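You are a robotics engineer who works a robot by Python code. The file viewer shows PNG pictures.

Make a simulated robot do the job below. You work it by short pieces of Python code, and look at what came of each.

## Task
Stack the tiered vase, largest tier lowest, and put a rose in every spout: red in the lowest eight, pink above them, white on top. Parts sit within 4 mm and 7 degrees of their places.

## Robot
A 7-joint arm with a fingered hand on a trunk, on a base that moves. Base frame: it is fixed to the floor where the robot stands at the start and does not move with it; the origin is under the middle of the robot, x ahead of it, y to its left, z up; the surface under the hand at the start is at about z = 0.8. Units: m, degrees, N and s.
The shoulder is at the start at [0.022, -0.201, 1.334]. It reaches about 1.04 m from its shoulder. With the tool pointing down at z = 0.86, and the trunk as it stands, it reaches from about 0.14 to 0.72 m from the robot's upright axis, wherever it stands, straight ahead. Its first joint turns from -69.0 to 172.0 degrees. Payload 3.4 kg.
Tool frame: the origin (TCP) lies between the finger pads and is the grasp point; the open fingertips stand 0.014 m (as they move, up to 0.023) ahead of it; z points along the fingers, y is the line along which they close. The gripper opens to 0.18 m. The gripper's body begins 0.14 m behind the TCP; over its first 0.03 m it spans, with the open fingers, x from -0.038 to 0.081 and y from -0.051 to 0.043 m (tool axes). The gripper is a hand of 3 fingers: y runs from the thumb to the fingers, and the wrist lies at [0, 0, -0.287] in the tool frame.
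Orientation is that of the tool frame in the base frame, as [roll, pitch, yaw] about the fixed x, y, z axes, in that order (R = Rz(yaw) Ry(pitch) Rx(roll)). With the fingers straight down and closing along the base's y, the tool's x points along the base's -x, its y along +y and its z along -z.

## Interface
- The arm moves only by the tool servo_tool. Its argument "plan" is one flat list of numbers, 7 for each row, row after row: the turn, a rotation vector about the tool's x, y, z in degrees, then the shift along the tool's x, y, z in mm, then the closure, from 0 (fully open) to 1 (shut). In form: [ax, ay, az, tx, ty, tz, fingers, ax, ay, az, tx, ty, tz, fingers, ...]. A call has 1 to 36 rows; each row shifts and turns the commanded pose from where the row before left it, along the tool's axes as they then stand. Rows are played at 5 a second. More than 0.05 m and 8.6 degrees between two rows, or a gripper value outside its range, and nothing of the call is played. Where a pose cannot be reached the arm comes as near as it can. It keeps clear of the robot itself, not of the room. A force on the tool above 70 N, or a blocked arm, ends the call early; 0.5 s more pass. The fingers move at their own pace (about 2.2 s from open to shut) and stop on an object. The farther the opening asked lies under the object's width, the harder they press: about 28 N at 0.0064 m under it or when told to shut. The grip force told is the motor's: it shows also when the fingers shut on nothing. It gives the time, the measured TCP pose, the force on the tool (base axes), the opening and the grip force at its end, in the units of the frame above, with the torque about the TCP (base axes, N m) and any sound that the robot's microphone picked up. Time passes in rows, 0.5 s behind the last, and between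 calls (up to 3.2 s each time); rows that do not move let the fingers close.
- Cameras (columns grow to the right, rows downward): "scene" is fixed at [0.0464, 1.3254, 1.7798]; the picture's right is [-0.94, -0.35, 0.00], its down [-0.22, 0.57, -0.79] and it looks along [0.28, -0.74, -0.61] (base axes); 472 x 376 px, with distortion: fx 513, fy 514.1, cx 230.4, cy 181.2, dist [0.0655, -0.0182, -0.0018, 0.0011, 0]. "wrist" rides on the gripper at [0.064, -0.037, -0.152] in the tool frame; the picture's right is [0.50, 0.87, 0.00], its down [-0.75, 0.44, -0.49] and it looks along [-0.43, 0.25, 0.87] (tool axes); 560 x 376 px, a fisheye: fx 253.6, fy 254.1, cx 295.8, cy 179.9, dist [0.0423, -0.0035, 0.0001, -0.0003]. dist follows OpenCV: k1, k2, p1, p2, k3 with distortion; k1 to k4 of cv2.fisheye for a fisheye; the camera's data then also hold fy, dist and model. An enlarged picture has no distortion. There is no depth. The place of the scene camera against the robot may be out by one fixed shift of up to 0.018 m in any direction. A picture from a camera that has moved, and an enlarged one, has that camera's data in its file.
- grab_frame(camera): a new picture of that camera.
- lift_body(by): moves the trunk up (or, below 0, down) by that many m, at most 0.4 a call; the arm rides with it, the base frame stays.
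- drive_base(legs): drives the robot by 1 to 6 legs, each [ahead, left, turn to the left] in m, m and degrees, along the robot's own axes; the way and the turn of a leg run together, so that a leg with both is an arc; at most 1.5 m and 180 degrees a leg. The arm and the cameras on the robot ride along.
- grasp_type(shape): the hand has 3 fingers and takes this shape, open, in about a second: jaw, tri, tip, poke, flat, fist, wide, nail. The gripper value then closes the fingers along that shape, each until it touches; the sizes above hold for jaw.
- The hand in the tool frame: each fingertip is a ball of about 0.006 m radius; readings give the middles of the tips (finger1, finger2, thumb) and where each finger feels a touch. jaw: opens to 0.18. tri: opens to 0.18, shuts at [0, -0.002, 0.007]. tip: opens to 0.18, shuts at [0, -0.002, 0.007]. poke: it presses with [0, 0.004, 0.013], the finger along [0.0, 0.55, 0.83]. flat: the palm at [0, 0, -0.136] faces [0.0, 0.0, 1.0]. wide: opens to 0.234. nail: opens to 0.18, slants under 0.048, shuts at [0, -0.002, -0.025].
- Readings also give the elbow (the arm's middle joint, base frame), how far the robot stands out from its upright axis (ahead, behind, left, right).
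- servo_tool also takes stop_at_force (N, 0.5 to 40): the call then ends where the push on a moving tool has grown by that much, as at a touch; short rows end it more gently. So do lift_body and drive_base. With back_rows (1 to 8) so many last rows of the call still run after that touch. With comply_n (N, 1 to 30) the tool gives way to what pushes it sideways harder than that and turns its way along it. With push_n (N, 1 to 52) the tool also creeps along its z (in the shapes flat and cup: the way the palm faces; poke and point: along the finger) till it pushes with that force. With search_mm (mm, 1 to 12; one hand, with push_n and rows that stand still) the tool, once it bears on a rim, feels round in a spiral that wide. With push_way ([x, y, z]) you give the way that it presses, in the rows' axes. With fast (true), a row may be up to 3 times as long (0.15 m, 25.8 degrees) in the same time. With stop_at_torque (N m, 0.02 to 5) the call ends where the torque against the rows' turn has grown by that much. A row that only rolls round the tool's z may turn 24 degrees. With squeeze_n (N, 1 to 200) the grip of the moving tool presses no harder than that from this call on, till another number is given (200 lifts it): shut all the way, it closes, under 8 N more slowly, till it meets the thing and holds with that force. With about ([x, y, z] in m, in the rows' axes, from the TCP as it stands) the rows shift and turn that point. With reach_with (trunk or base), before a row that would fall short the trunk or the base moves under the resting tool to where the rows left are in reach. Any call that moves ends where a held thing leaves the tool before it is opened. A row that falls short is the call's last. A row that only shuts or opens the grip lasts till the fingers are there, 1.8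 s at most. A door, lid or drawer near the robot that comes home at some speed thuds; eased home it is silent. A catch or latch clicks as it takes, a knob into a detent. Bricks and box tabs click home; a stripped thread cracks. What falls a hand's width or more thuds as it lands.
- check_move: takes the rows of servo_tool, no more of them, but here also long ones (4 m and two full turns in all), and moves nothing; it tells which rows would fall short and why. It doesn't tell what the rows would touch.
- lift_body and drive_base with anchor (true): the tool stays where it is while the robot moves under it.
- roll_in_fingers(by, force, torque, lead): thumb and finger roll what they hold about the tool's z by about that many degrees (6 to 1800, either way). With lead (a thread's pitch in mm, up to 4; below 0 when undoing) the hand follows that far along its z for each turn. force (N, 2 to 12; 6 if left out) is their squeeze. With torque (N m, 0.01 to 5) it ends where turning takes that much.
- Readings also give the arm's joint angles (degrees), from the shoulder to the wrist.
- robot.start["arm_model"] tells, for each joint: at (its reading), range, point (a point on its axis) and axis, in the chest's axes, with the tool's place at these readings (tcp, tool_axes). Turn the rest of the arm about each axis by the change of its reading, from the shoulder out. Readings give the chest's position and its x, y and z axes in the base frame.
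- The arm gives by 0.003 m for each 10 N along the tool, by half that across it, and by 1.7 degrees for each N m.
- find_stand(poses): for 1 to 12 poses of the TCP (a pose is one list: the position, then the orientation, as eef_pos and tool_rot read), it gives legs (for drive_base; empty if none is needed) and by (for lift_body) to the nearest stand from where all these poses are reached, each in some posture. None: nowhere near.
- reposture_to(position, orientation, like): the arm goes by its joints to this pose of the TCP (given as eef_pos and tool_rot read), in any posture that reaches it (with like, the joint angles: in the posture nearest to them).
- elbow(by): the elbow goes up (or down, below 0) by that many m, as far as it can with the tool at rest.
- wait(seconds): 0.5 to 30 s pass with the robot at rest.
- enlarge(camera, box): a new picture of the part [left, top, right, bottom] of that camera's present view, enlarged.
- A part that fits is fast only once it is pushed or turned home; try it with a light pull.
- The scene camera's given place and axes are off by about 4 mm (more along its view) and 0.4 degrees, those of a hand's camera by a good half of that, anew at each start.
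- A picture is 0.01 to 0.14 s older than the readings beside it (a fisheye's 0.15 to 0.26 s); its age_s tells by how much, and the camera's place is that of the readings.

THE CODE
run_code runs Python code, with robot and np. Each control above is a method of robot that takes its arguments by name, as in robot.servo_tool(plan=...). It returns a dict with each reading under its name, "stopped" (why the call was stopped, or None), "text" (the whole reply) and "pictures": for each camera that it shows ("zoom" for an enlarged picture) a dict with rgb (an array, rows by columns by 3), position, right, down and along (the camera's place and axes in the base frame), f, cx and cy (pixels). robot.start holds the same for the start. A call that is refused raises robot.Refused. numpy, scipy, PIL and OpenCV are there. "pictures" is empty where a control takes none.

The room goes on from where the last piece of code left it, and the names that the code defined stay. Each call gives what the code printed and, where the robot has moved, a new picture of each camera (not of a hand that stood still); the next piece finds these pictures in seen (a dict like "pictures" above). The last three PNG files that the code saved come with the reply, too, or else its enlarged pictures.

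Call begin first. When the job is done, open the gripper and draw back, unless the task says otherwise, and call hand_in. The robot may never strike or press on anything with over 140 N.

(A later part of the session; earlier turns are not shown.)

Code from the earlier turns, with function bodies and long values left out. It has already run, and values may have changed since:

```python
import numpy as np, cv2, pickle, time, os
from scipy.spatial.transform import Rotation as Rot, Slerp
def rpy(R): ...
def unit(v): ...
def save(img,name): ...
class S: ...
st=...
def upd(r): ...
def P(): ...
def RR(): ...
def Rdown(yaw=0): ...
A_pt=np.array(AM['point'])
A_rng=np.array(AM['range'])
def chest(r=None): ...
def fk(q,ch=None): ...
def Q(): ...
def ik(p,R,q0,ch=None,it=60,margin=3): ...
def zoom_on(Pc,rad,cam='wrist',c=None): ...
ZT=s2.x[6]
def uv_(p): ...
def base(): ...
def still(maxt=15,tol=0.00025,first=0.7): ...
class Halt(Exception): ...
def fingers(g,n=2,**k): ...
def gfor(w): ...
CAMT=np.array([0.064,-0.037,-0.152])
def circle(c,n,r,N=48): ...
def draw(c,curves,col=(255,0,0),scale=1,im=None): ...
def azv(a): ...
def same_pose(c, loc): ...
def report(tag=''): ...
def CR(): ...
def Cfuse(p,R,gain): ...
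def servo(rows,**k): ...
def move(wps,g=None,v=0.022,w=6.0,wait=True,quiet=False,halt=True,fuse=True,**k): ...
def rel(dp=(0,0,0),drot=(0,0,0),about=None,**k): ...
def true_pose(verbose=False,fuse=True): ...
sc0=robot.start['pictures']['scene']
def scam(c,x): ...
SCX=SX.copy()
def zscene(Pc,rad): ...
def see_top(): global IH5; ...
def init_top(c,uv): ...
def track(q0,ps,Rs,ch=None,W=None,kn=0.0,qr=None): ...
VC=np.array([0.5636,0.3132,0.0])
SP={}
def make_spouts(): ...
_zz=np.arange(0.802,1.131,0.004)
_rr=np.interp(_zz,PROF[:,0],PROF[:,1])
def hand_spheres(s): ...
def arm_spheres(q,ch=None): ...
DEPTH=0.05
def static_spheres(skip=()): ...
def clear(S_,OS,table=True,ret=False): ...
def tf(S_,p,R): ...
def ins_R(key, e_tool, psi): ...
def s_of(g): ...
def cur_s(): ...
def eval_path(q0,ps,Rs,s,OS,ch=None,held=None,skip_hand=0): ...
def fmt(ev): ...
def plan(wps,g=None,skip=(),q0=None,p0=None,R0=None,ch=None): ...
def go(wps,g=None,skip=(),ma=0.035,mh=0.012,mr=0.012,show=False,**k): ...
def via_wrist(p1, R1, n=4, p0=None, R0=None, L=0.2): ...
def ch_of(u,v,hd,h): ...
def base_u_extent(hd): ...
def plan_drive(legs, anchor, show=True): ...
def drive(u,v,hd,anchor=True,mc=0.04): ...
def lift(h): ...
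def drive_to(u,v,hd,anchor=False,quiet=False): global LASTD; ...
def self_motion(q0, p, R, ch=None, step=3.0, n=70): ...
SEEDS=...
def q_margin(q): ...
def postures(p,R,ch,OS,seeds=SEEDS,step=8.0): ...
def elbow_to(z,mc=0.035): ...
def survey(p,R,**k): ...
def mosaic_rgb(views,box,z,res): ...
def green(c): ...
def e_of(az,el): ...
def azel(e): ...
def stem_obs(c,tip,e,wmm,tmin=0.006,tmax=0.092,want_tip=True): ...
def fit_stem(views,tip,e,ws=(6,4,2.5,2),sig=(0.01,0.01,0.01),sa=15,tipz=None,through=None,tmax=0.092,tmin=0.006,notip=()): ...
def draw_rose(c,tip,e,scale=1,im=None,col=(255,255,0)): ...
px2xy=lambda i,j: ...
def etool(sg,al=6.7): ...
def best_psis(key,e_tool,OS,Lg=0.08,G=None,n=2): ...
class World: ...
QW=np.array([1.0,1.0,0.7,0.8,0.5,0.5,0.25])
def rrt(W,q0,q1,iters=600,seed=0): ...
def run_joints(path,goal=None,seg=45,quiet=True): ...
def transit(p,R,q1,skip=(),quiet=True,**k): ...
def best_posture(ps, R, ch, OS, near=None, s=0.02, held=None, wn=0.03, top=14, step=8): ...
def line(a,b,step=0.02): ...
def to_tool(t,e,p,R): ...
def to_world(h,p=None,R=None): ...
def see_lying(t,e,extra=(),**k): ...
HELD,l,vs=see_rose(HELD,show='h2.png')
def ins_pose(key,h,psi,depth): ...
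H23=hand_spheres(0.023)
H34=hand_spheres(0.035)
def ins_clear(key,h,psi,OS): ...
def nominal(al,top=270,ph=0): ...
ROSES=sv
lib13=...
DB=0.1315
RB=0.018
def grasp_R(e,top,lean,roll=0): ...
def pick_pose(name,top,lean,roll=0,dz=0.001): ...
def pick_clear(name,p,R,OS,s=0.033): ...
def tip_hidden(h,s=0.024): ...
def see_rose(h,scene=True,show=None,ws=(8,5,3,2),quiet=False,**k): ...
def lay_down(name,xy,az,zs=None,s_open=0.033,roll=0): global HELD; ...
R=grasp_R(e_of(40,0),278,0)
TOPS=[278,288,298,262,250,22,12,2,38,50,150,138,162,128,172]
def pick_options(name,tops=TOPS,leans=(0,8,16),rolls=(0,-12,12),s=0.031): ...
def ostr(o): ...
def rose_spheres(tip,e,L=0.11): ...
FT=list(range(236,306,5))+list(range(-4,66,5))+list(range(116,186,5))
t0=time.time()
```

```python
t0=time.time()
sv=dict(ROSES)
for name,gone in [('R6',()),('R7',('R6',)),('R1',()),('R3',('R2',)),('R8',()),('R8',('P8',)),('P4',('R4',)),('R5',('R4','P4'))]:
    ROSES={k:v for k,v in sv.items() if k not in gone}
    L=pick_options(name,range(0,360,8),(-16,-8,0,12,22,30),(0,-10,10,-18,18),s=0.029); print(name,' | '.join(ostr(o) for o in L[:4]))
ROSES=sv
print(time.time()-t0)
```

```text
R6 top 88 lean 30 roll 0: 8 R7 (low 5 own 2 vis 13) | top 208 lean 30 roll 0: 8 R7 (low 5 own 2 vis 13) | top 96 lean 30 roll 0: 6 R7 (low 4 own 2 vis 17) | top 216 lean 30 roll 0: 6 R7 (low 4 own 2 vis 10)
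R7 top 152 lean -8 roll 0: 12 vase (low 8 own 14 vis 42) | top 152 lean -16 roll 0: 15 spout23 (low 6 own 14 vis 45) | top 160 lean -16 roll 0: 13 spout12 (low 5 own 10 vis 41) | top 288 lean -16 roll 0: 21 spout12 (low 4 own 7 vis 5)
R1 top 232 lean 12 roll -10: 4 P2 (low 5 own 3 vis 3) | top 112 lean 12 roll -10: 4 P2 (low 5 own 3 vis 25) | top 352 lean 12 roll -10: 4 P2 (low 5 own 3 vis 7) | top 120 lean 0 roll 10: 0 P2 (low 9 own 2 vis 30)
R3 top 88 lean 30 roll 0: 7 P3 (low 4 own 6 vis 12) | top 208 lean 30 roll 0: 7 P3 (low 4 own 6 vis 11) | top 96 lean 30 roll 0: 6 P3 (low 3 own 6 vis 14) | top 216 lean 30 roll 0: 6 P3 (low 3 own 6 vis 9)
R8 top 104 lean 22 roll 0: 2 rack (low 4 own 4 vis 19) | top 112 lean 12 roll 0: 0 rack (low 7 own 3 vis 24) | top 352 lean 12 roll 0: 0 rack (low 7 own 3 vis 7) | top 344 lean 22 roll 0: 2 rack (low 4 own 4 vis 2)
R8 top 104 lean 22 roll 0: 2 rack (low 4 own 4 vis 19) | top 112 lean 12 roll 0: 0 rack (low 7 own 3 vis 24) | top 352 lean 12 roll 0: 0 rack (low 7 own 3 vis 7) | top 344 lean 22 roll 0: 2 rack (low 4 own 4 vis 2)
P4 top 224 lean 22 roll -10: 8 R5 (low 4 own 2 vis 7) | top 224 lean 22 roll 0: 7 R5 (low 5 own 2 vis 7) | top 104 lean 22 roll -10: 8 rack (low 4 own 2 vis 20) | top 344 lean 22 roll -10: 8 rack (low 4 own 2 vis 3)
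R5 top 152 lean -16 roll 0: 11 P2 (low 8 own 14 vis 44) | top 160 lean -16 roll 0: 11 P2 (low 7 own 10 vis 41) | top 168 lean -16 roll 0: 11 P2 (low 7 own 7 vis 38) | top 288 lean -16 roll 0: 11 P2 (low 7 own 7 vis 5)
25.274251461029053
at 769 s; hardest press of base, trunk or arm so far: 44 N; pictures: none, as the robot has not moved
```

```python
lib14=r'''
def cur_stand(): return (*uv_(base()),base()[2],chest()[0][2])
def scene_sees(Pts,S_):
    cp=scam(sc0,SCX)['position']; out=1
    V_=np.c_[np.tile(VC[:2],(len(_zz[::3]),1)),_zz[::3],_rr[::3]]; S_=np.vstack([S_,V_])
    for X in Pts:
        d=X-cp; L=np.linalg.norm(d); d/=L; Y=S_[:,:3]-cp; al=Y@d; m=(al<L)&(al>0)
        if m.any(): out=min(out,(np.linalg.norm(Y-al[:,None]*d,axis=1)-S_[:,3])[m].min())
    return out
def insert_options(key,h,stands=None,psis=range(-90,270,10),skip=(),cmin=0.007,ntop=9,verbose=3):
    OS=static_spheres(skip); a=SP[key][1]; C=[]
    for psi in psis:
        c,p,R=ins_clear(key,h,psi,OS)
        if c[0]>=cmin: C.append((c,psi,p,R))
    out=[]
    for stand in (stands or [None]):
        ch=chest() if stand is None else ch_of(*stand); sh=ch[0]+ch[1]@A_pt[1]
        Cs=[t for t in C if 0.3<np.linalg.norm(t[2]-0.287*t[3][:,2]-sh)<0.76]
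        Cs.sort(key=lambda t:-min(t[0][0],0.03))
        if len(Cs)>ntop: Cs=[Cs[i] for i in np.unique(np.linspace(0,len(Cs)*0.75,ntop).astype(int))]
        for c,psi,p,R in Cs:
            best=None
            for d in (0,0.04,0.08,0.12):
                pe=p+a*(DEPTH+0.045)-R[:,2]*d; S_=tf(np.vstack([H23,rose_spheres(*h)]),pe,R); ce=clear(S_,OS)[0]
                if best is None or ce>best[0]+0.003: best=(ce,pe)
                if ce>0.028: break
            ce,pe=best; pp=p+a*(DEPTH+0.012); cl=min(clear(tf(H23,x,R),OS)[0] for x in line(pe,pp))
            ret=max((0.07,0.10,0.13),key=lambda d:min(clear(tf(H34,p-R[:,2]*d,R),OS)[0],0.03)-d*0.01); pr=p-R[:,2]*ret; cr=clear(tf(H34,pr,R),OS)[0]
            if ce<0.014 or cl<cmin or cr<0.012: continue
            b=best_posture(line(pe,pp,0.03)+line(pp,p,0.03)[1:],R,ch,OS,near=Q(),wn=0.01,top=4,step=12)
            if b is None: continue
            qs,bad=track(b[3],line(p,pr,0.03),[R]*9,ch); ca=min(clear(arm_spheres(q,ch),OS)[0] for q in qs)
            if bad>0.002 or ca<0.035 or b[4]<0.035 or min(q_margin(q).min() for q in qs)<0.5: continue
            qp=track(b[2],line(pe,pp,0.03),[R]*9,ch)[0][-1]; tp=pp+R@h[0]
            vis=scene_sees([tp,tp+a*0.03,tp+a*0.06],np.vstack([tf(H23,pp,R),arm_spheres(qp,ch),np.array([[*ch[0][:2],z,0.17] for z in np.arange(0.9,ch[0][2]+0.35,0.1)])]))
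            out.append(dict(score=min(c[0]*1000,25)+min(b[1],20)*0.7+(4 if vis>0.002 else 0),key=key,stand=stand,psi=psi,c=c,ps=b[1],arm=min(ca,b[4]),q=b[2],p=p,R=R,pe=pe,ret=ret,vis=vis,ce=ce,cr=cr))
    out.sort(key=lambda o:-o['score'])
    for o in out[:verbose]: print('   ',istr(o))
    return out
def istr(o): return '%s stand %s psi %d score %.0f: hand %.0f %s, posture %.0f arm %.0f, scene %.0f, q %s'%(o['key'],o['stand'],o['psi'],o['score'],o['c'][0]*1000,o['c'][1],o['ps'],o['arm']*1000,o['vis']*1000,o['q'].round(0).astype(int).tolist())
'''
open('lib14.py','w').write(lib14); exec(lib14)
t0=time.time()
for top in (208,88):
    p,R=pick_pose('R6',top,30); h=to_tool(ROSES['R6']['tip'],ROSES['R6']['e'],p,R); OS=static_spheres(('R6',))
    b=best_posture(line(p-R[:,2]*0.1,p),R,chest(),OS,near=Q()); print('top',top,'pick posture',b and (round(b[1]),b[2].round(0)))
    for j in range(4): insert_options((1,j),h,skip=('R6',),verbose=2)
print(time.time()-t0)
```

```text
top 208 pick posture (22, array([ 98.,   1., 118., 126., -46., -65., -41.]))
    (1, 0) stand None psi 30 score 40: hand 24 spout21, posture 17 arm 99, scene 2, q [86, 25, -100, 27, -131, 89, 117]
    (1, 0) stand None psi 40 score 34: hand 16 spout21, posture 27 arm 94, scene 6, q [89, 37, -112, 64, 59, -88, -43]
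    (1, 1) stand None psi -30 score 43: hand 33 spout11, posture 24 arm 71, scene 16, q [-4, 6, -23, 106, -77, -73, -73]
    (1, 1) stand None psi -20 score 43: hand 33 spout11, posture 25 arm 81, scene 20, q [4, 30, -43, 115, -55, -90, -72]
    (1, 2) stand None psi -40 score 43: hand 32 rack, posture 27 arm 86, scene 28, q [-27, 19, 66, 104, 123, -88, 139]
    (1, 2) stand None psi -30 score 43: hand 33 spout12, posture 21 arm 84, scene 28, q [-26, 25, 65, 101, 122, -94, 136]
    (1, 3) stand None psi 160 score 43: hand 30 spout23, posture 40 arm 107, scene 6, q [-11, 40, 47, 102, 63, -67, -97]
    (1, 3) stand None psi 170 score 43: hand 33 spout13, posture 38 arm 114, scene 6, q [-9, 39, 51, 96, 75, -68, -113]
top 88 pick posture (18, array([-27., 128., -52., 131., -17., -35., -11.]))
    (1, 0) stand None psi 30 score 37: hand 28 spout21, posture 17 arm 99, scene -11, q [86, 25, -100, 27, -131, 89, -123]
    (1, 0) stand None psi 40 score 34: hand 20 spout21, posture 27 arm 94, scene -0, q [89, 37, -112, 64, 59, -88, 77]
    (1, 1) stand None psi -20 score 43: hand 33 spout11, posture 25 arm 81, scene 20, q [4, 30, -43, 115, -55, -90, 48]
    (1, 1) stand None psi -10 score 43: hand 33 spout11, posture 23 arm 107, scene 24, q [9, 42, -50, 124, -42, -92, 49]
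    (1, 2) stand None psi 190 score 42: hand 33 spout12, posture 19 arm 108, scene 28, q [-24, -3, 1, 130, -71, -75, 110]
    (1, 2) stand None psi 30 score 42: hand 29 spout23, posture 19 arm 62, scene 28, q [-46, 71, 49, 94, 127, -96, -136]
    (1, 3) stand None psi 160 score 43: hand 33 spout13, posture 33 arm 99, scene 6, q [-4, 36, 49, 102, 59, -73, 20]
    (1, 3) stand None psi 170 score 43: hand 33 spout13, posture 38 arm 114, scene 6, q [-9, 39, 51, 96, 75, -68, 7]
7.227004051208496
at 769 s; hardest press of base, trunk or arm so far: 44 N; pictures: none, as the robot has not moved
```

```python
lib15=r'''
def best_posture(ps,R,ch,OS,near=None,wn=0.05,top=10,step=8,cap=18):
    L=postures(ps[-1],R,ch,OS,seeds=([near] if near is not None else [])+SEEDS,step=step); out=[]
    dist=lambda q: 0 if near is None else np.linalg.norm((q-near)*QW)
    L.sort(key=lambda t:-(min(t[0],cap)-wn*dist(t[1])))
    pick=[]
    for t in L:
        if all(np.abs(t[1]-u[1]).max()>10 for u in pick): pick.append(t)
        if len(pick)>=top: break
    for sc_,q,c,n in pick:
        qs,bad=track(q,ps[::-1],[R]*len(ps),ch)
        if bad>0.002: continue
        cl=min(clear(arm_spheres(a,ch),OS)[0] for a in qs[::2]); m=np.array([q_margin(a) for a in qs]).min(0)
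        sc2=min((cl*1000-25)/2,m[[0,1,2,4,5,6]].min(),m[3]+5,qs[:,3].min()-10,np.abs(qs[:,1]-90).min()+10,40)
        out.append((min(sc2,cap)-wn*dist(qs[-1])-(20 if sc2<5 else 0),sc2,qs[-1],q,cl))
    return max(out,key=lambda t:t[0]) if out else None
def pick_plan(name,top,lean,roll=0,ch=None,near=None,up=0.10):
    p,R=pick_pose(name,top,lean,roll); OS=static_spheres((name,))
    return best_posture(line(p-R[:,2]*up,p),R,ch if ch is not None else chest(),OS,near=Q() if near is None else near)
def pick_approach(name,top,lean,roll=0,s=0.031,refit=True,show='h1.png',up=0.10,notip=False):
    r=ROSES[name]; b=pick_plan(name,top,lean,roll,up=up); assert b and b[1]>4,b
    p,R=pick_pose(name,top,lean,roll); g=gfor(2*(s-0.006))
    if abs(st.g-g)>0.005: fingers(g)
    transit(p-R[:,2]*up,R,b[2])
    l=true_pose()[2]
    if refit:
        c=same_pose(zoom_on(r['tip']+r['e']*0.075,0.09),l); cs=zscene(r['tip']+r['e']*0.07,0.085)
        t,e,info=fit_stem([c,cs],r['tip'],r['e'],ws=(5,3,2),sig=(0.002,0.002,0.001),sa=1.5,notip=(0,1) if notip else ()); d=(t+e*DB-r['tip']-r['e']*DB)*1000
        print('   refit: bloom shift',d.round(1),info)
        if np.linalg.norm(d)>5 or info['res']>0.3: save(np.hstack([draw_rose(c,t,e),cv2.resize(draw_rose(cs,t,e),(703,560))]),show); raise Halt('refit')
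        r['tip'],r['e']=t,e; p,R=pick_pose(name,top,lean,roll)
    c,low,own=pick_clear(name,p,R,static_spheres((name,)),s); print('   clear %.0f %s low %.0f own %.0f'%(c[0]*1000,c[1],low*1000,own*1000))
    move((p-R[:,2]*0.035,R),v=0.012,quiet=True); true_pose()
    move((p,R),v=0.004,stop_at_force=1.5); tp,tR,l=true_pose(); print('   off by',((tp-p)*1000).round(1))
    c=same_pose(zoom_on(r['tip']+r['e']*0.10,0.085),l); cs=zscene(p,0.07)
    save(np.hstack([draw_rose(c,r['tip'],r['e']),cv2.resize(cs['rgb'],(703,560))]),show); st.pick=(name,tp,tR)
def pick_close(sq=5,show='h2.png',up=0.07,dirn=(0,0,1)):
    global HELD
    name,tp,tR=st.pick; r=ROSES[name]
    servo([[0,0,0,0,0,0,g] for g in (0.76,0.79,0.82,0.85,1.0,1.0,1.0)],squeeze_n=sq); still(); report('closed')
    if not (0.028<st.r['gripper_width']<0.040 and st.r.get('touch') and all(st.r['touch'])): print(st.r['fingertips'],st.r.get('touch')); raise Halt('grip')
    HELD=to_tool(r['tip'],r['e'],tp,tR); ROSES.pop(name); st.heldname=name
    rel(np.array(dirn)*0.015,v=0.004,stop_at_force=2,quiet=True); rel(np.array(dirn)*(up-0.015),v=0.012,quiet=True); report('lifted')
    HELD,l,vs=see_rose(HELD,show=show)
'''
open('lib15.py','w').write(lib15); exec(lib15)
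for top in (208,88,216,96): b=pick_plan('R6',top,30); print(top,b and (round(b[0]),round(b[1]),b[2].round(0)))
```

```text
208 (11, 19, array([  -4.,  116.,  -41.,  127., -143.,   38.,  -10.]))
88 (12, 16, array([-13., 120., -58., 133.,  -6., -37., -31.]))
216 (11, 19, array([  -4.,  116.,  -41.,  127., -143.,   38.,  -18.]))
96 (12, 16, array([-13., 120., -58., 133.,  -6., -37., -39.]))
at 769 s; hardest press of base, trunk or arm so far: 44 N; pictures: none, as the robot has not moved
```

```python
pick_approach('R6',88,30,s=0.030)
```

```text
transit(2 legs, 12s) t 776.7 p [0.5197, 0.1221, 0.9126] F [-0.13, 0.03, 0.07] w 0.0462 gf 0.2 q [-12, 120, -59, 134, -6, -38, -31] elb(0.41 -0.16 1.49)   
   refit: bloom shift [ 0.4  0.1 -0.1] {'res': 0.05, 'n': [29, 3], 'tips': [1, 1], 'sd': array([0.4, 0.3, 0.4, 0.6, 1.4]), 'wid': 5.3}
   clear 8 R7 low 4 own 2
err [0.1 1.  0.4] [-0.2 -0.1  0. ] t 784.0 p [0.5641, 0.1444, 0.826] F [0.07, 0.08, -0.2] w 0.0462 gf 0.0 q [-23, 104, -44, 119, 1, -38, -43] elb(0.43 -0.17 1.38)   
   off by [ 0.5 -1.   0.4]
at 784 s; hardest press of base, trunk or arm so far: 44 N; pictures: scene, wrist, h1.png
```

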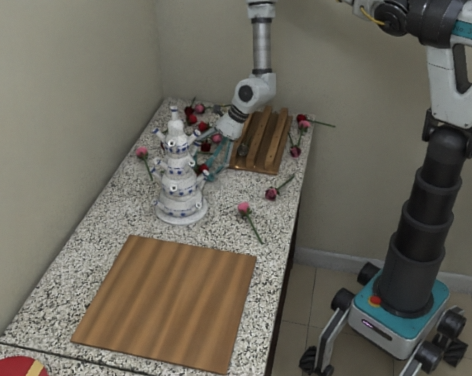

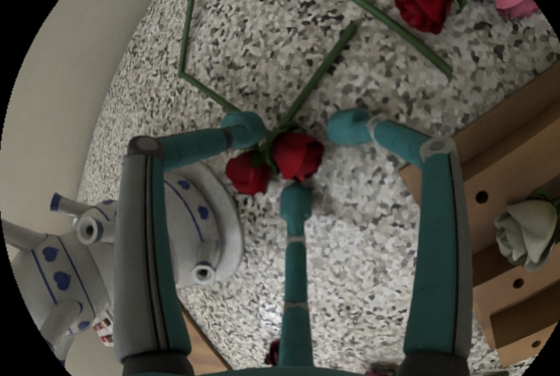

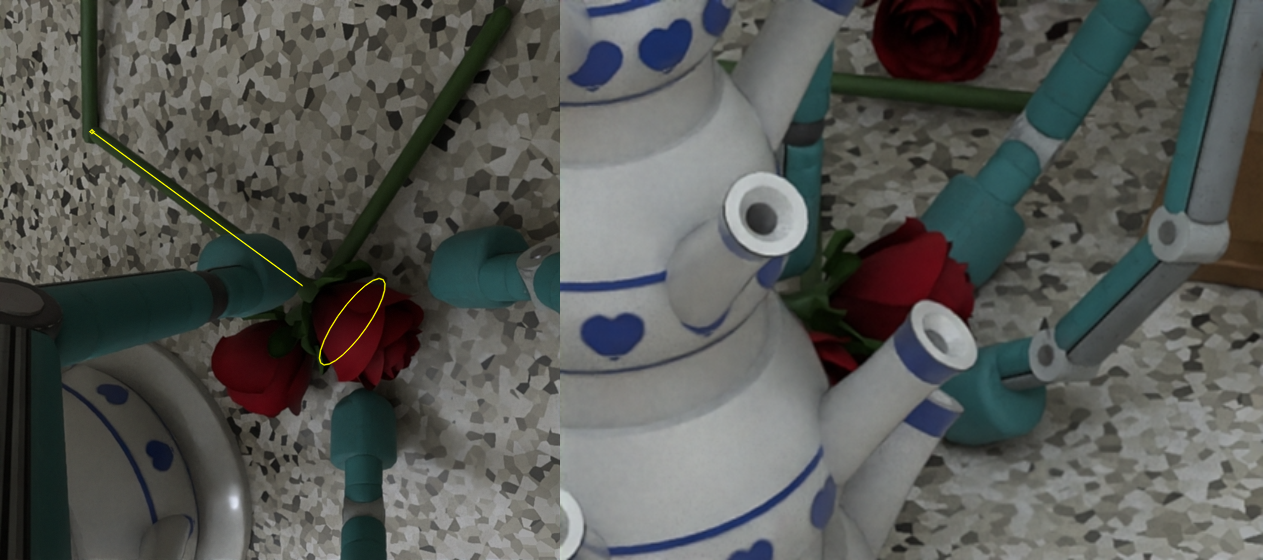

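```python
pick_close()
for j in (2,3): O=insert_options((1,j),HELD,verbose=4)
```

```text
closed t 787.0 p [0.564, 0.1444, 0.8261] F [-0.33, 0.1, 0.57] w 0.0365 gf 4.9 q [-23, 104, -44, 119, 1, -38, -43] elb(0.43 -0.17 1.38)   touch 3
lifted t 793.8 p [0.5648, 0.1444, 0.8947] F [0.0, 0.15, -0.24] w 0.0378 gf 5.0 q [-16, 117, -51, 126, 1, -34, -37] elb(0.42 -0.15 1.46)   touch 3
   rose in hand: tip [  -4.5 -116.6   71.2] e [ 0.028  0.876 -0.482] bloom [-0.8 -1.4  7.8] {'res': 0.09, 'n': [27, 7], 'tips': [1, 1], 'sd': array([0.2, 0.2, 0.2, 0.4, 0.7]), 'wid': 5.2} loc 249
    (1, 2) stand None psi 210 score 43: hand 35 spout12, posture 20 arm 65, scene 28, q [-39, 4, 3, 129, -79, -57, 122]
    (1, 2) stand None psi 190 score 42: hand 35 spout12, posture 18 arm 112, scene 28, q [-24, 6, -4, 131, -68, -84, 113]
    (1, 2) stand None psi 30 score 40: hand 31 spout23, posture 16 arm 60, scene 28, q [-40, 68, 48, 95, 124, -99, -133]
    (1, 2) stand None psi -20 score 40: hand 28 rack, posture 15 arm 83, scene 28, q [-24, 30, 63, 99, 120, -100, -107]
    (1, 3) stand None psi 160 score 43: hand 35 spout13, posture 23 arm 130, scene 6, q [-33, 124, -44, 80, -99, -43, -84]
    (1, 3) stand None psi 170 score 43: hand 35 spout13, posture 22 arm 118, scene 6, q [-8, 110, -56, 96, 80, 38, 68]
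    (1, 3) stand None psi 150 score 43: hand 27 spout23, posture 36 arm 74, scene 6, q [-17, 47, 41, 106, 56, -64, 43]
    (1, 3) stand None psi 180 score 43: hand 35 spout13, posture 19 arm 133, scene 6, q [-27, 109, -47, 86, 77, 56, 69]
at 794 s; hardest press of base, trunk or arm so far: 44 N; pictures: scene, wrist, h2.png
```

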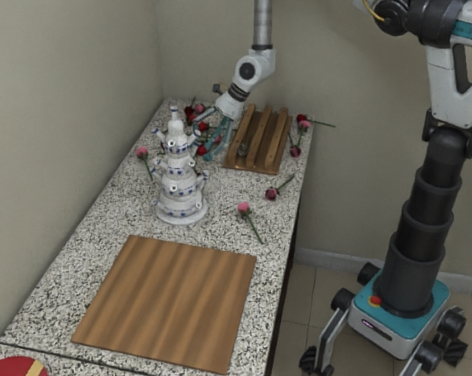

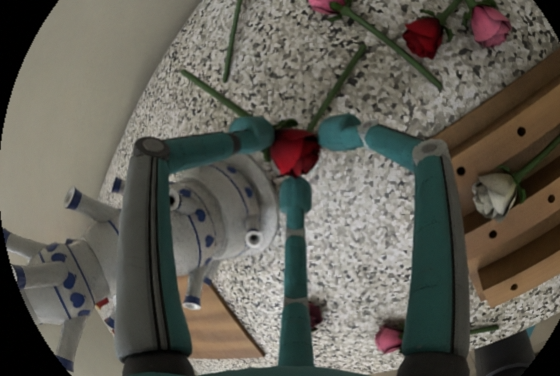

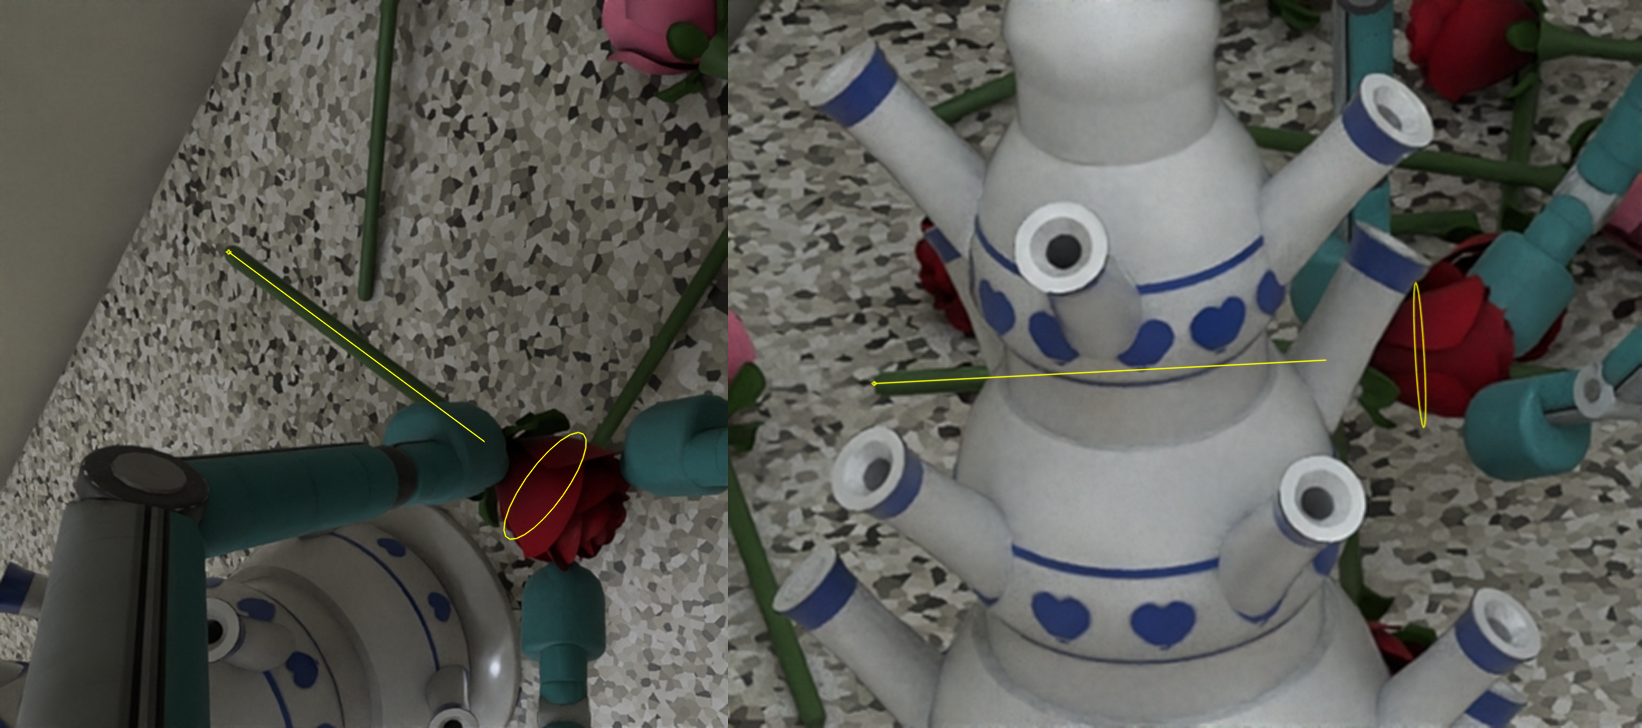

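```python
lib16=r'''
def tip_err(key,t,e):
    r,a,az=SP[key]; d=t-r; ax=d@a; return ax,d-ax*a,np.degrees(np.arccos(np.clip(e@a,-1,1)))
def aim(key,h,R0,depth):
    r,a,az=SP[key]; e=R0@h[1]; w=np.cross(e,a); R=Rot.from_rotvec(unit(w)*np.arcsin(np.linalg.norm(w))).as_matrix()@R0 if np.linalg.norm(w)>1e-9 else R0
    return r-a*depth-R@h[0],R
def show_ins(key,vs,t,e,name):
    r,a,az=SP[key]; ims=[]
    for i,v in enumerate(vs):
        s_=1.3 if i==0 else 1.93
        im=draw(v,[circle(r,a,0.0091)],(0,255,255),s_); im=draw(v,[np.array([t,t+e*0.1]),np.array([t])],(255,255,0),s_,im); ims.append(cv2.resize(im,(728 if i==0 else 914,728)))
    save(np.hstack(ims),name)
def look_ins(key,show=None,hidden=False,rad=0.075):
    global HELD
    r,a,az=SP[key]; l=true_pose()[2]; t,e=to_world(HELD,l['tcp'],l['R']); mid=r+a*0.035
    vs=[same_pose(zoom_on(mid,rad),l),zscene(mid,rad-0.01)]
    ax=(t-r)@a; tmin=max(0.005,-ax+0.004)
    hid=scene_sees([t-e*0.004,t+e*0.003],np.vstack([tf(H23,l['tcp'],l['R']),arm_spheres(Q())]))<0.001
    notip=(0,1) if hidden else ((0,) if tip_hidden(HELD)<0.3 else ())+((1,) if hid else ())
    t,e,info=fit_stem(vs,t,e,ws=(5,3,2),through=(t+e*DB,0.001),sig=(0.003,)*3,sa=2,tmin=tmin,tmax=0.102,notip=notip)
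    if not hidden: HELD=to_tool(t,e,l['tcp'],l['R'])
    ax,lat,ang=tip_err(key,t,e); cross=lat+(e-(e@a)*a)*(-ax)
    print('   tip %.1f mm out, off %s (%.1f), at rim %.1f, angle %.1f |'%(ax*1000,(lat*1000).round(1),np.linalg.norm(lat)*1000,np.linalg.norm(cross)*1000,ang),'res',info['res'],'n',info['n'],'tips',info['tips'],'sd',info['sd'][:3],'loc',l['nloc'])
    if show: show_ins(key,vs,t,e,show)
    return dict(t=t,e=e,ax=ax,lat=np.linalg.norm(lat),cross=np.linalg.norm(cross),ang=ang,info=info,l=l,vs=vs)
def ins_approach(o,show='h1.png'):
    global HELD
    key=o['key']; st.ins=o
    transit(o['pe'],o['R'],o['q']); HELD,l,vs=see_rose(HELD,sig=(0.004,)*3,sa=3)
    go(aim(key,HELD,o['R'],-0.014),v=0.01,mh=0.005,mr=0.002,ma=0.03,quiet=True,stop_at_force=2)
    m=look_ins(key)
    for i in range(3):
        move(aim(key,HELD,o['R'],-0.006),v=0.004,quiet=True,stop_at_force=2); m=look_ins(key,show)
        if m['lat']<0.0016: break
    return m
'''
open('lib16.py','w').write(lib16); exec(lib16)
O=insert_options((1,1),HELD,verbose=5)
m=ins_approach(O[0])
```

```text
(1, 1) stand None psi -20 score 43: hand 35 spout11, posture 19 arm 88, scene 22, q [9, 34, -50, 116, -51, -96, 52]
    (1, 1) stand None psi 0 score 42: hand 35 spout11, posture 19 arm 129, scene 26, q [11, 51, -53, 130, -30, -89, 47]
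    (1, 1) stand None psi -40 score 41: hand 35 spout11, posture 17 arm 60, scene 13, q [4, 10, -31, 98, -79, -87, 57]
    (1, 1) stand None psi 10 score 39: hand 35 spout11, posture 14 arm 91, scene 27, q [2, 50, -37, 135, -21, -81, 32]
    (1, 1) stand None psi 40 score 38: hand 23 spout22, posture 16 arm 140, scene 22, q [-36, 124, -9, 133, -3, -35, 81]
  joints 4/7 dq 42.4 de 106 t 803.4 p [0.611, 0.4227, 1.4452] F [-0.6, -0.5, -0.3] w 0.0356 gf 5.1 q [-22, 97, 11, 116, -37, -60, 17] elb(0.43 -0.18 1.37)   touch 3
Traceback (most recent call last):
  File "code99", line 40, in <module>
    m=ins_approach(O[0])
Halt: reposture
at 803 s; hardest press of base, trunk or arm so far: 44 N; pictures: scene, wrist
```

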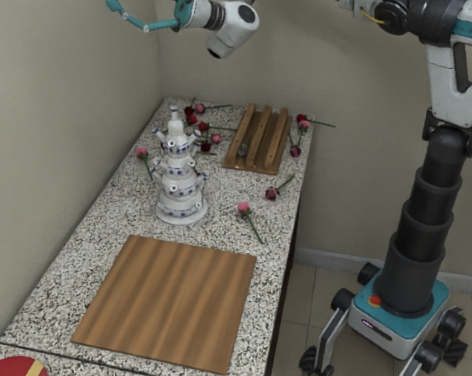

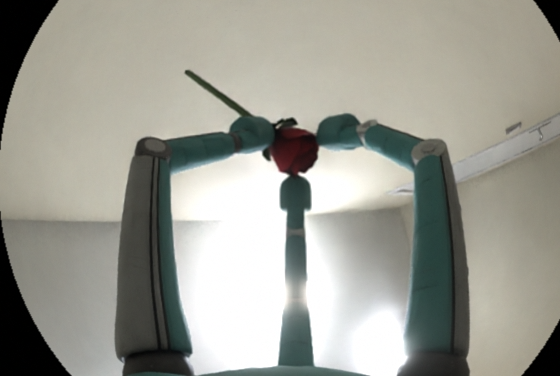

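```python
print(st.r['text'])
p,R=fk(Q())[:2]; M=self_motion(Q(),p,R,step=4,n=90); OS=static_spheres(); e0=fk(Q())[2][3]
for q in M[::4]:
    e=fk(q)[2][3]; c=clear(arm_spheres(q),OS); print(q.round(0),uv_(e).round(2),e[2].round(2),'moved %.0f'%(np.linalg.norm(e-e0)*1000),'clear %.0f %s'%(c[0]*1000,c[1]))
```

```text
clock: 803.4
eef_pos: [0.611, 0.4227, 1.4452]
tool_rot: [-31.3, 62.3, 11.1]
contact_force: [-0.6, -0.5, -0.3]
moment: [0.0, 0.01, 0.01]
gripper_width: 0.0356
gripper_force: 5.1
shape: jaw
fingertips: [[0.0199, 0.0116, 0.0076], [-0.0199, 0.0108, 0.007], [0.0007, -0.0231, 0.0068]]
touch: [[0.0162, 0.0093, 0.007], [-0.0165, 0.0081, 0.007], [0.0005, -0.0192, 0.0081]]
joint angles: [-22.0, 97.0, 10.6, 115.6, -36.7, -60.4, 17.2]
elbow: [0.4523, -0.1195, 1.3653]
trunk travel left (down, up): [-0.433, 0.109]
robot x, y, heading: [-0.1098, 0.043, 66.7]
stands out: [0.658, 0.285, 0.263, 0.665]
chest position: [-0.1017, 0.0428, 1.3283]
chest axes: [[0.3916, 0.9201, -0.0084], [-0.9201, 0.3917, 0.006], [0.0088, 0.0054, 0.9999]]
hardest press of base, trunk or arm so far: 44 N
[-65.  93.  57. 116. -37. -58.  12.] [ 0.44 -0.18] 1.33 moved 34 clear 138 sidewall
[-54.  93.  46. 116. -37. -58.  12.] [ 0.44 -0.18] 1.33 moved 30 clear 138 sidewall
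[-43.  94.  34. 116. -37. -59.  13.] [ 0.44 -0.18] 1.34 moved 24 clear 138 sidewall
[-32.  95.  22. 116. -37. -59.  15.] [ 0.44 -0.18] 1.35 moved 16 clear 138 sidewall
[-22.  97.  11. 116. -37. -60.  17.] [ 0.44 -0.18] 1.36 moved 0 clear 139 sidewall
[-14. 102.  -1. 116. -36. -63.  23.] [ 0.43 -0.18] 1.4 moved 34 clear 144 sidewall
[-12. 111.  -9. 116. -34. -67.  32.] [ 0.42 -0.16] 1.45 moved 90 clear 158 vase
[-13. 121. -14. 116. -32. -72.  41.] [ 0.41 -0.14] 1.51 moved 152 clear 166 vase
[-15. 131. -19. 117. -29. -76.  51.] [ 0.39 -0.1 ] 1.55 moved 213 clear 176 vase
[-18. 141. -24. 118. -25. -80.  61.] [ 0.36 -0.06] 1.59 moved 272 clear 186 vase
at 803 s; hardest press of base, trunk or arm so far: 44 N; pictures: none, as the robot has not moved
```

```python
lib17=r'''
def regular(q): return abs(q[1]-90)>16 and abs(q[5])>12 and q[3]>22
def path_cost(path,ch):
    L=0
    for a,b in zip(path[:-1],path[1:]):
        X=np.array([fk(a+(b-a)*t,ch)[0] for t in (0,0.25,0.5,0.75,1)]); L+=np.linalg.norm((a-b)*QW)+200*np.linalg.norm(np.diff(X,axis=0),axis=1).sum()+8
    return L
def improve(W,path,tol,n=120,seed=1):
    rng=np.random.default_rng(seed); lo=A_rng[:,0]+4; hi=A_rng[:,1]-4
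    if len(path)<3: return path
    path=list(path)
    for it in range(n):
        if len(path)<3: break
        i=rng.integers(1,len(path)-1); a,m,b=path[i-1:i+2]; t=rng.uniform(0.3,0.7)
        m2=np.clip(m+(a+(b-a)*t-m)*rng.uniform(0,0.5)*(rng.random(7)<0.6)+rng.normal(size=7)*5,lo,hi)
        if not regular(m2): continue
        if regular(m) and path_cost([a,m2,b],W.ch)>=path_cost([a,m,b],W.ch): continue
        if W.slack(m2)>0.01 and W.edge(a,m2,tol) and W.edge(m2,b,tol): path[i]=m2
    return path
def split_path(path,seg=50):
    qs=[]
    for a,b in zip(path[:-1],path[1:]):
        n=int(np.ceil((np.abs(b-a)*[1,1,0.8,1,0.7,0.8,0.4]).max()/seg)); last=0
        for t in np.arange(1,n)/n:
            ts=[x for x in t+np.array([0,0.2,-0.2,0.4,-0.4])/n if x>last+0.1/n and regular(a+(b-a)*x)]
            if ts: qs.append(a+(b-a)*ts[0]); last=ts[0]
        qs.append(b)
    return qs
def transit(p,R,q1,skip=(),quiet=True,**k):
    p=np.array(p); q1,ok=ik(p,R,q1,margin=1); assert ok; t0=time.time()
    for attempt in range(3):
        W=World(skip=skip,**k); q0=Q(); tol=min(0,W.slack(q0)-0.002,W.slack(q1)-0.002)
        path=improve(W,rrt(W,q0,q1,seed=attempt),tol); qs=split_path(path); st.path=qs; bad=False
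        for i,q in enumerate(qs):
            pp,Rr=(p,R) if i==len(qs)-1 else fk(q)[:2]
            try: r=upd(robot.reposture_to(position=[float(a) for a in pp],orientation=[float(a) for a in rpy(Rr)],like=[float(a) for a in q]))
            except robot.Refused as ex: print('   refused',i,len(qs),q.round(0),str(ex)[:200]); bad=True; break
            st.C=None; dq=np.abs(Q()-q).max(); de=np.linalg.norm(fk(Q())[2][3]-fk(q)[2][3])
            if not quiet or r['stopped'] or dq>12: report('  joints %d/%d asked %s de %.0f'%(i+1,len(qs),q.round(0),de*1000))
            if r['stopped']: raise Halt('reposture stopped')
            if de>0.04 or dq>30: bad=True; break
        if not bad: break
    else: raise Halt('transit')
    still(); st.C=[p.copy(),R.copy()]; st.Cn=2; Cfuse(P()+st.bias,RR(),0.2); report('transit(%d/%d, %.0fs)'%(len(path)-1,len(qs),time.time()-t0))
def rank(O,q=None,w=0.04,n=4):
    q=Q() if q is None else q
    for o in O: o['s2']=o['score']-w*np.linalg.norm((o['q']-q)*QW)-(0 if regular(o['q']) else 6)
    O.sort(key=lambda o:-o['s2'])
    for o in O[:n]: print('    %.0f'%o['s2'],istr(o))
    return O
'''
open('lib17.py','w').write(lib17); exec(lib17)
O=rank(insert_options((1,1),HELD,verbose=0,ntop=14))
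m=ins_approach(O[0])
```

```text
40 (1, 1) stand None psi -10 score 43: hand 35 spout11, posture 26 arm 102, scene 26, q [5, 37, -44, 123, -44, -89, 44]
    40 (1, 1) stand None psi 0 score 43: hand 35 spout11, posture 20 arm 115, scene 26, q [2, 42, -40, 129, -34, -84, 37]
    40 (1, 1) stand None psi -20 score 43: hand 35 spout11, posture 25 arm 81, scene 22, q [5, 29, -43, 115, -55, -90, 48]
    39 (1, 1) stand None psi -30 score 43: hand 35 spout11, posture 25 arm 75, scene 17, q [2, 17, -34, 106, -69, -85, 50]
  joints 1/2 asked [ -4.  60. -14. 125. -52. -46.  14.] de 286 t 806.0 p [0.4667, 0.4478, 1.2593] F [-0.7, -0.3, -0.1] w 0.036 gf 5.0 q [-50, 110, 9, 126, -47, -80, 53] elb(0.46 -0.10 1.40)   touch 3
transit(2/2, 28s) t 812.2 p [0.3852, 0.411, 1.01] F [-0.08, 0.67, -0.13] w 0.0357 gf 5.1 q [2, 35, -42, 123, -46, -87, 42] elb(0.27 -0.10 1.01)   touch 3
   rose in hand: tip [  -6.  -114.6   76. ] e [ 0.04   0.856 -0.515] bloom [-0.7 -2.   8.3] {'res': 0.1, 'n': [26, 28], 'tips': [1, 1], 'sd': array([0.4, 0.2, 0.3, 0.3, 0.2]), 'wid': 4.5} loc 147
   tip 13.0 mm out, off [1.  0.7 0.4] (1.2), at rim 1.3, angle 0.2 | res 0.06 n [27, 27] tips [1, 1] sd [0.3 0.2 0.3] loc 115
   tip 6.2 mm out, off [0.6 0.9 0. ] (1.1), at rim 1.1, angle 0.5 | res 0.05 n [27, 27] tips [1, 1] sd [0.2 0.2 0.2] loc 105
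at 818 s; hardest press of base, trunk or arm so far: 44 N; pictures: scene, wrist, h1.png
```

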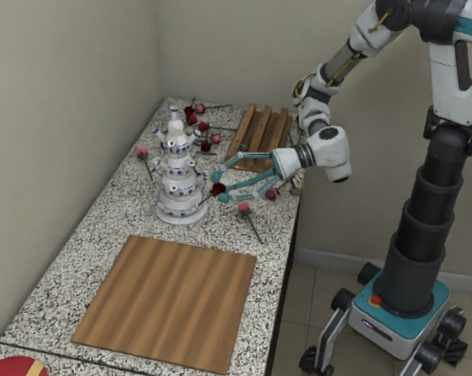

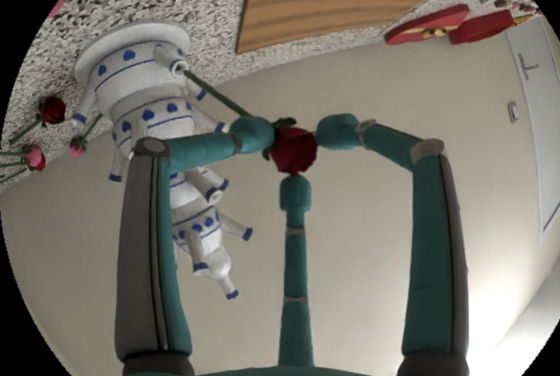

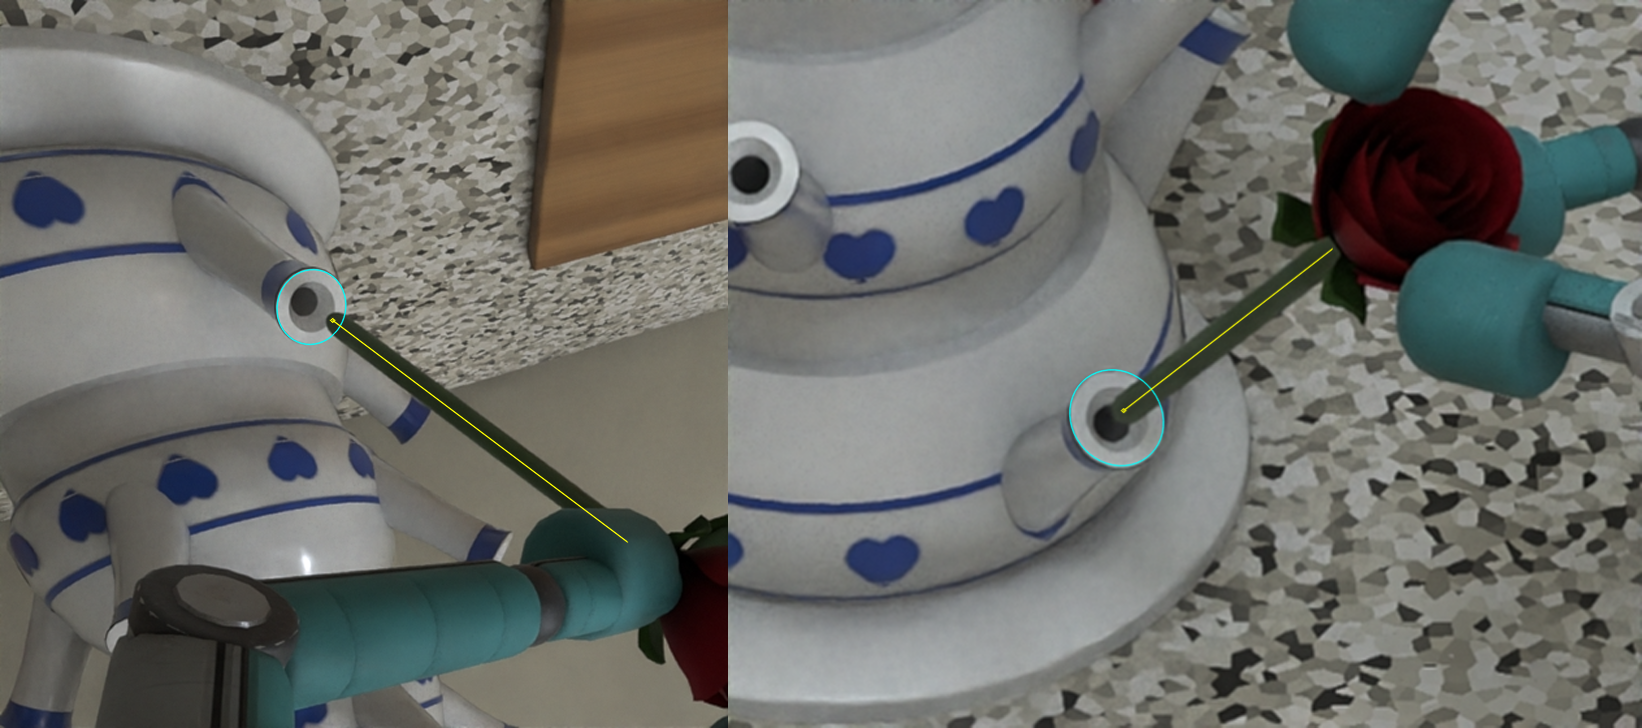

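```python
import inspect, os
key=(1,1); o=st.ins
m=look_ins(key)
print(st.r['force'] if 'force' in st.r else st.r.keys())
if m['lat']<0.002:
    move(aim(key,HELD,o['R'],0.018),v=0.002,stop_at_force=2,halt=False)
    m=look_ins(key,'h1.png',hidden=True)
    print(st.r['text'])
```

```text
tip 6.2 mm out, off [0.6 0.9 0. ] (1.0), at rim 1.1, angle 0.4 | res 0.05 n [27, 28] tips [1, 1] sd [0.3 0.2 0.3] loc 106
dict_keys(['stopped', 'text', 'clock', 'eef_pos', 'tool_rot', 'contact_force', 'mean force', 'moment', 'gripper_width', 'gripper_force', 'shape', 'fingertips', 'touch', 'joint angles', 'elbow', 'trunk travel left (down, up)', 'robot x, y, heading', 'stands out', 'chest position', 'chest axes', 'hardest press of base, trunk or arm so far', 'pictures'])
err [ 1.1  1.5 -0. ] [0.1 0.1 0.3] t 822.5 p [0.4165, 0.3891, 0.963] F [0.15, 0.45, -0.44] w 0.0363 gf 4.4 q [-2, 38, -39, 118, -45, -82, 49] elb(0.28 -0.13 1.02)   touch 3
   tip -17.9 mm out, off [0.6 0.2 0.3] (0.7), at rim 0.5, angle 0.8 | res 0.05 n [22, 21] tips [0, 0] sd [1.8 1.1 2.5] loc 66
clock: 822.5
eef_pos: [0.4165, 0.3891, 0.963]
tool_rot: [112.5, 35.9, 135.9]
contact_force: [-0.2, 0.0, -0.9]
mean force: [0.15, 0.45, -0.44]
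moment: [0.01, 0.02, 0.03]
gripper_width: 0.0363
gripper_force: 4.4
shape: jaw
fingertips: [[0.0195, 0.0116, 0.0071], [-0.0189, 0.0111, 0.0064], [-0.0001, -0.0224, 0.0063]]
touch: [[0.0157, 0.0076, 0.0068], [-0.016, 0.0082, 0.0072], [-0.0005, -0.0197, 0.0069]]
joint angles: [-2.2, 38.5, -39.3, 118.5, -45.1, -82.2, 49.4]
elbow: [0.293, -0.0979, 1.0211]
trunk travel left (down, up): [-0.441, 0.101]
robot x, y, heading: [-0.1098, 0.043, 66.7]
stands out: [0.553, 0.286, 0.263, 0.512]
chest position: [-0.1037, 0.043, 1.3337]
chest axes: [[0.3917, 0.9201, -0.0072], [-0.9201, 0.3918, 0.0042], [0.0067, 0.005, 1.0]]
hardest press of base, trunk or arm so far: 44 N
at 823 s; hardest press of base, trunk or arm so far: 44 N; pictures: scene, wrist, h1.png
```

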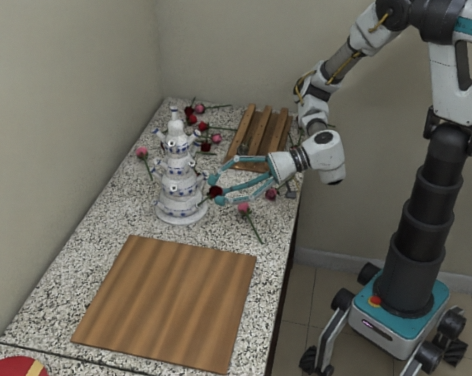

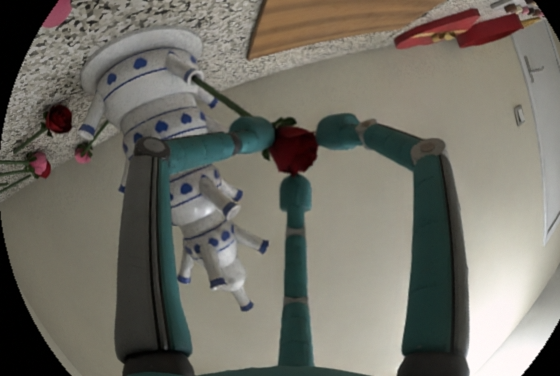

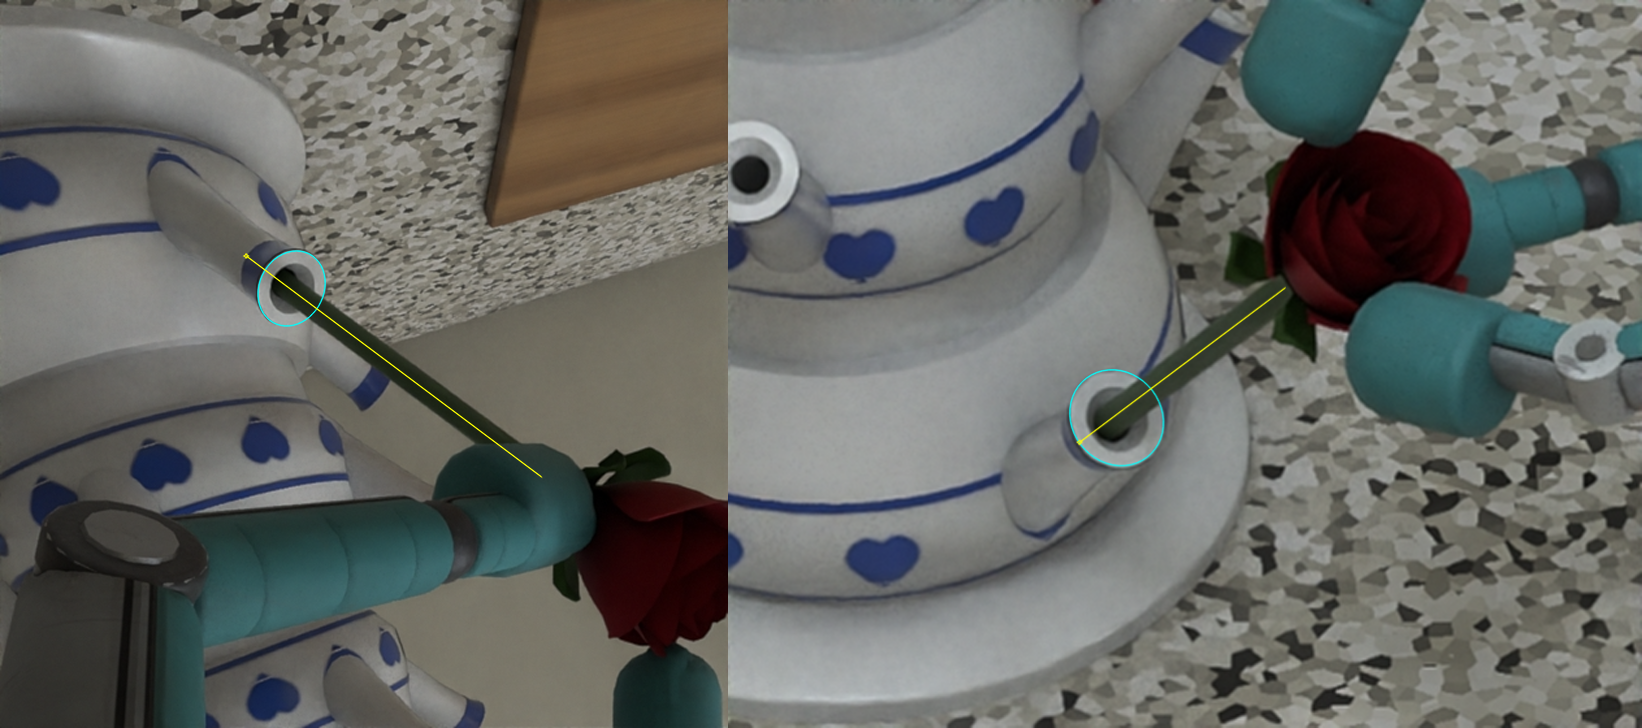

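```python
for d in (0.032,0.044,0.056):
    move(aim(key,HELD,o['R'],d),v=0.0015,stop_at_force=1.5,halt=False)
    s_=st.r['stopped']; F=np.array(st.r.get('mean force',st.r['contact_force']))
    t,e=to_world(HELD,P()+st.bias,RR()); print(d,s_,tip_err(key,t,e)[0],'axial F',F@SP[key][1])
    if s_ or F@SP[key][1]>1.0: break
m=look_ins(key,'h1.png',hidden=True)
```

```text
err [1.9 0.3 0.8] [0.3 0.2 0.4] t 826.6 p [0.4233, 0.3859, 0.9513] F [-0.11, 0.09, -0.28] w 0.0364 gf 4.6 q [-3, 39, -39, 117, -45, -80, 51] elb(0.28 -0.14 1.02)   touch 3
0.032 None -0.031842985472602926 axial F -0.12926308311627094
!! t 827.8 p [0.4234, 0.387, 0.9519] F [-0.4, 0.2, 2.1] w 0.0365 gf 4.8 q [-3, 39, -39, 117, -45, -80, 51] elb(0.28 -0.14 1.02) stopped in row 4: the force on the tool changed by as much a  touch 3
0.044 stopped in row 4: the force on the tool changed by as much as was asked; the commanded pose now lies on the row's line, as far along as the tool got -0.03107095832248517 axial F 1.9128583158944492
   tip -31.8 mm out, off [-0.3  0.3 -0.3] (0.5), at rim 0.4, angle 0.3 | res 0.1 n [17, 12] tips [0, 0] sd [1.7 1.1 2.4] loc 80
at 828 s; hardest press of base, trunk or arm so far: 44 N; pictures: scene, wrist, h1.png
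```

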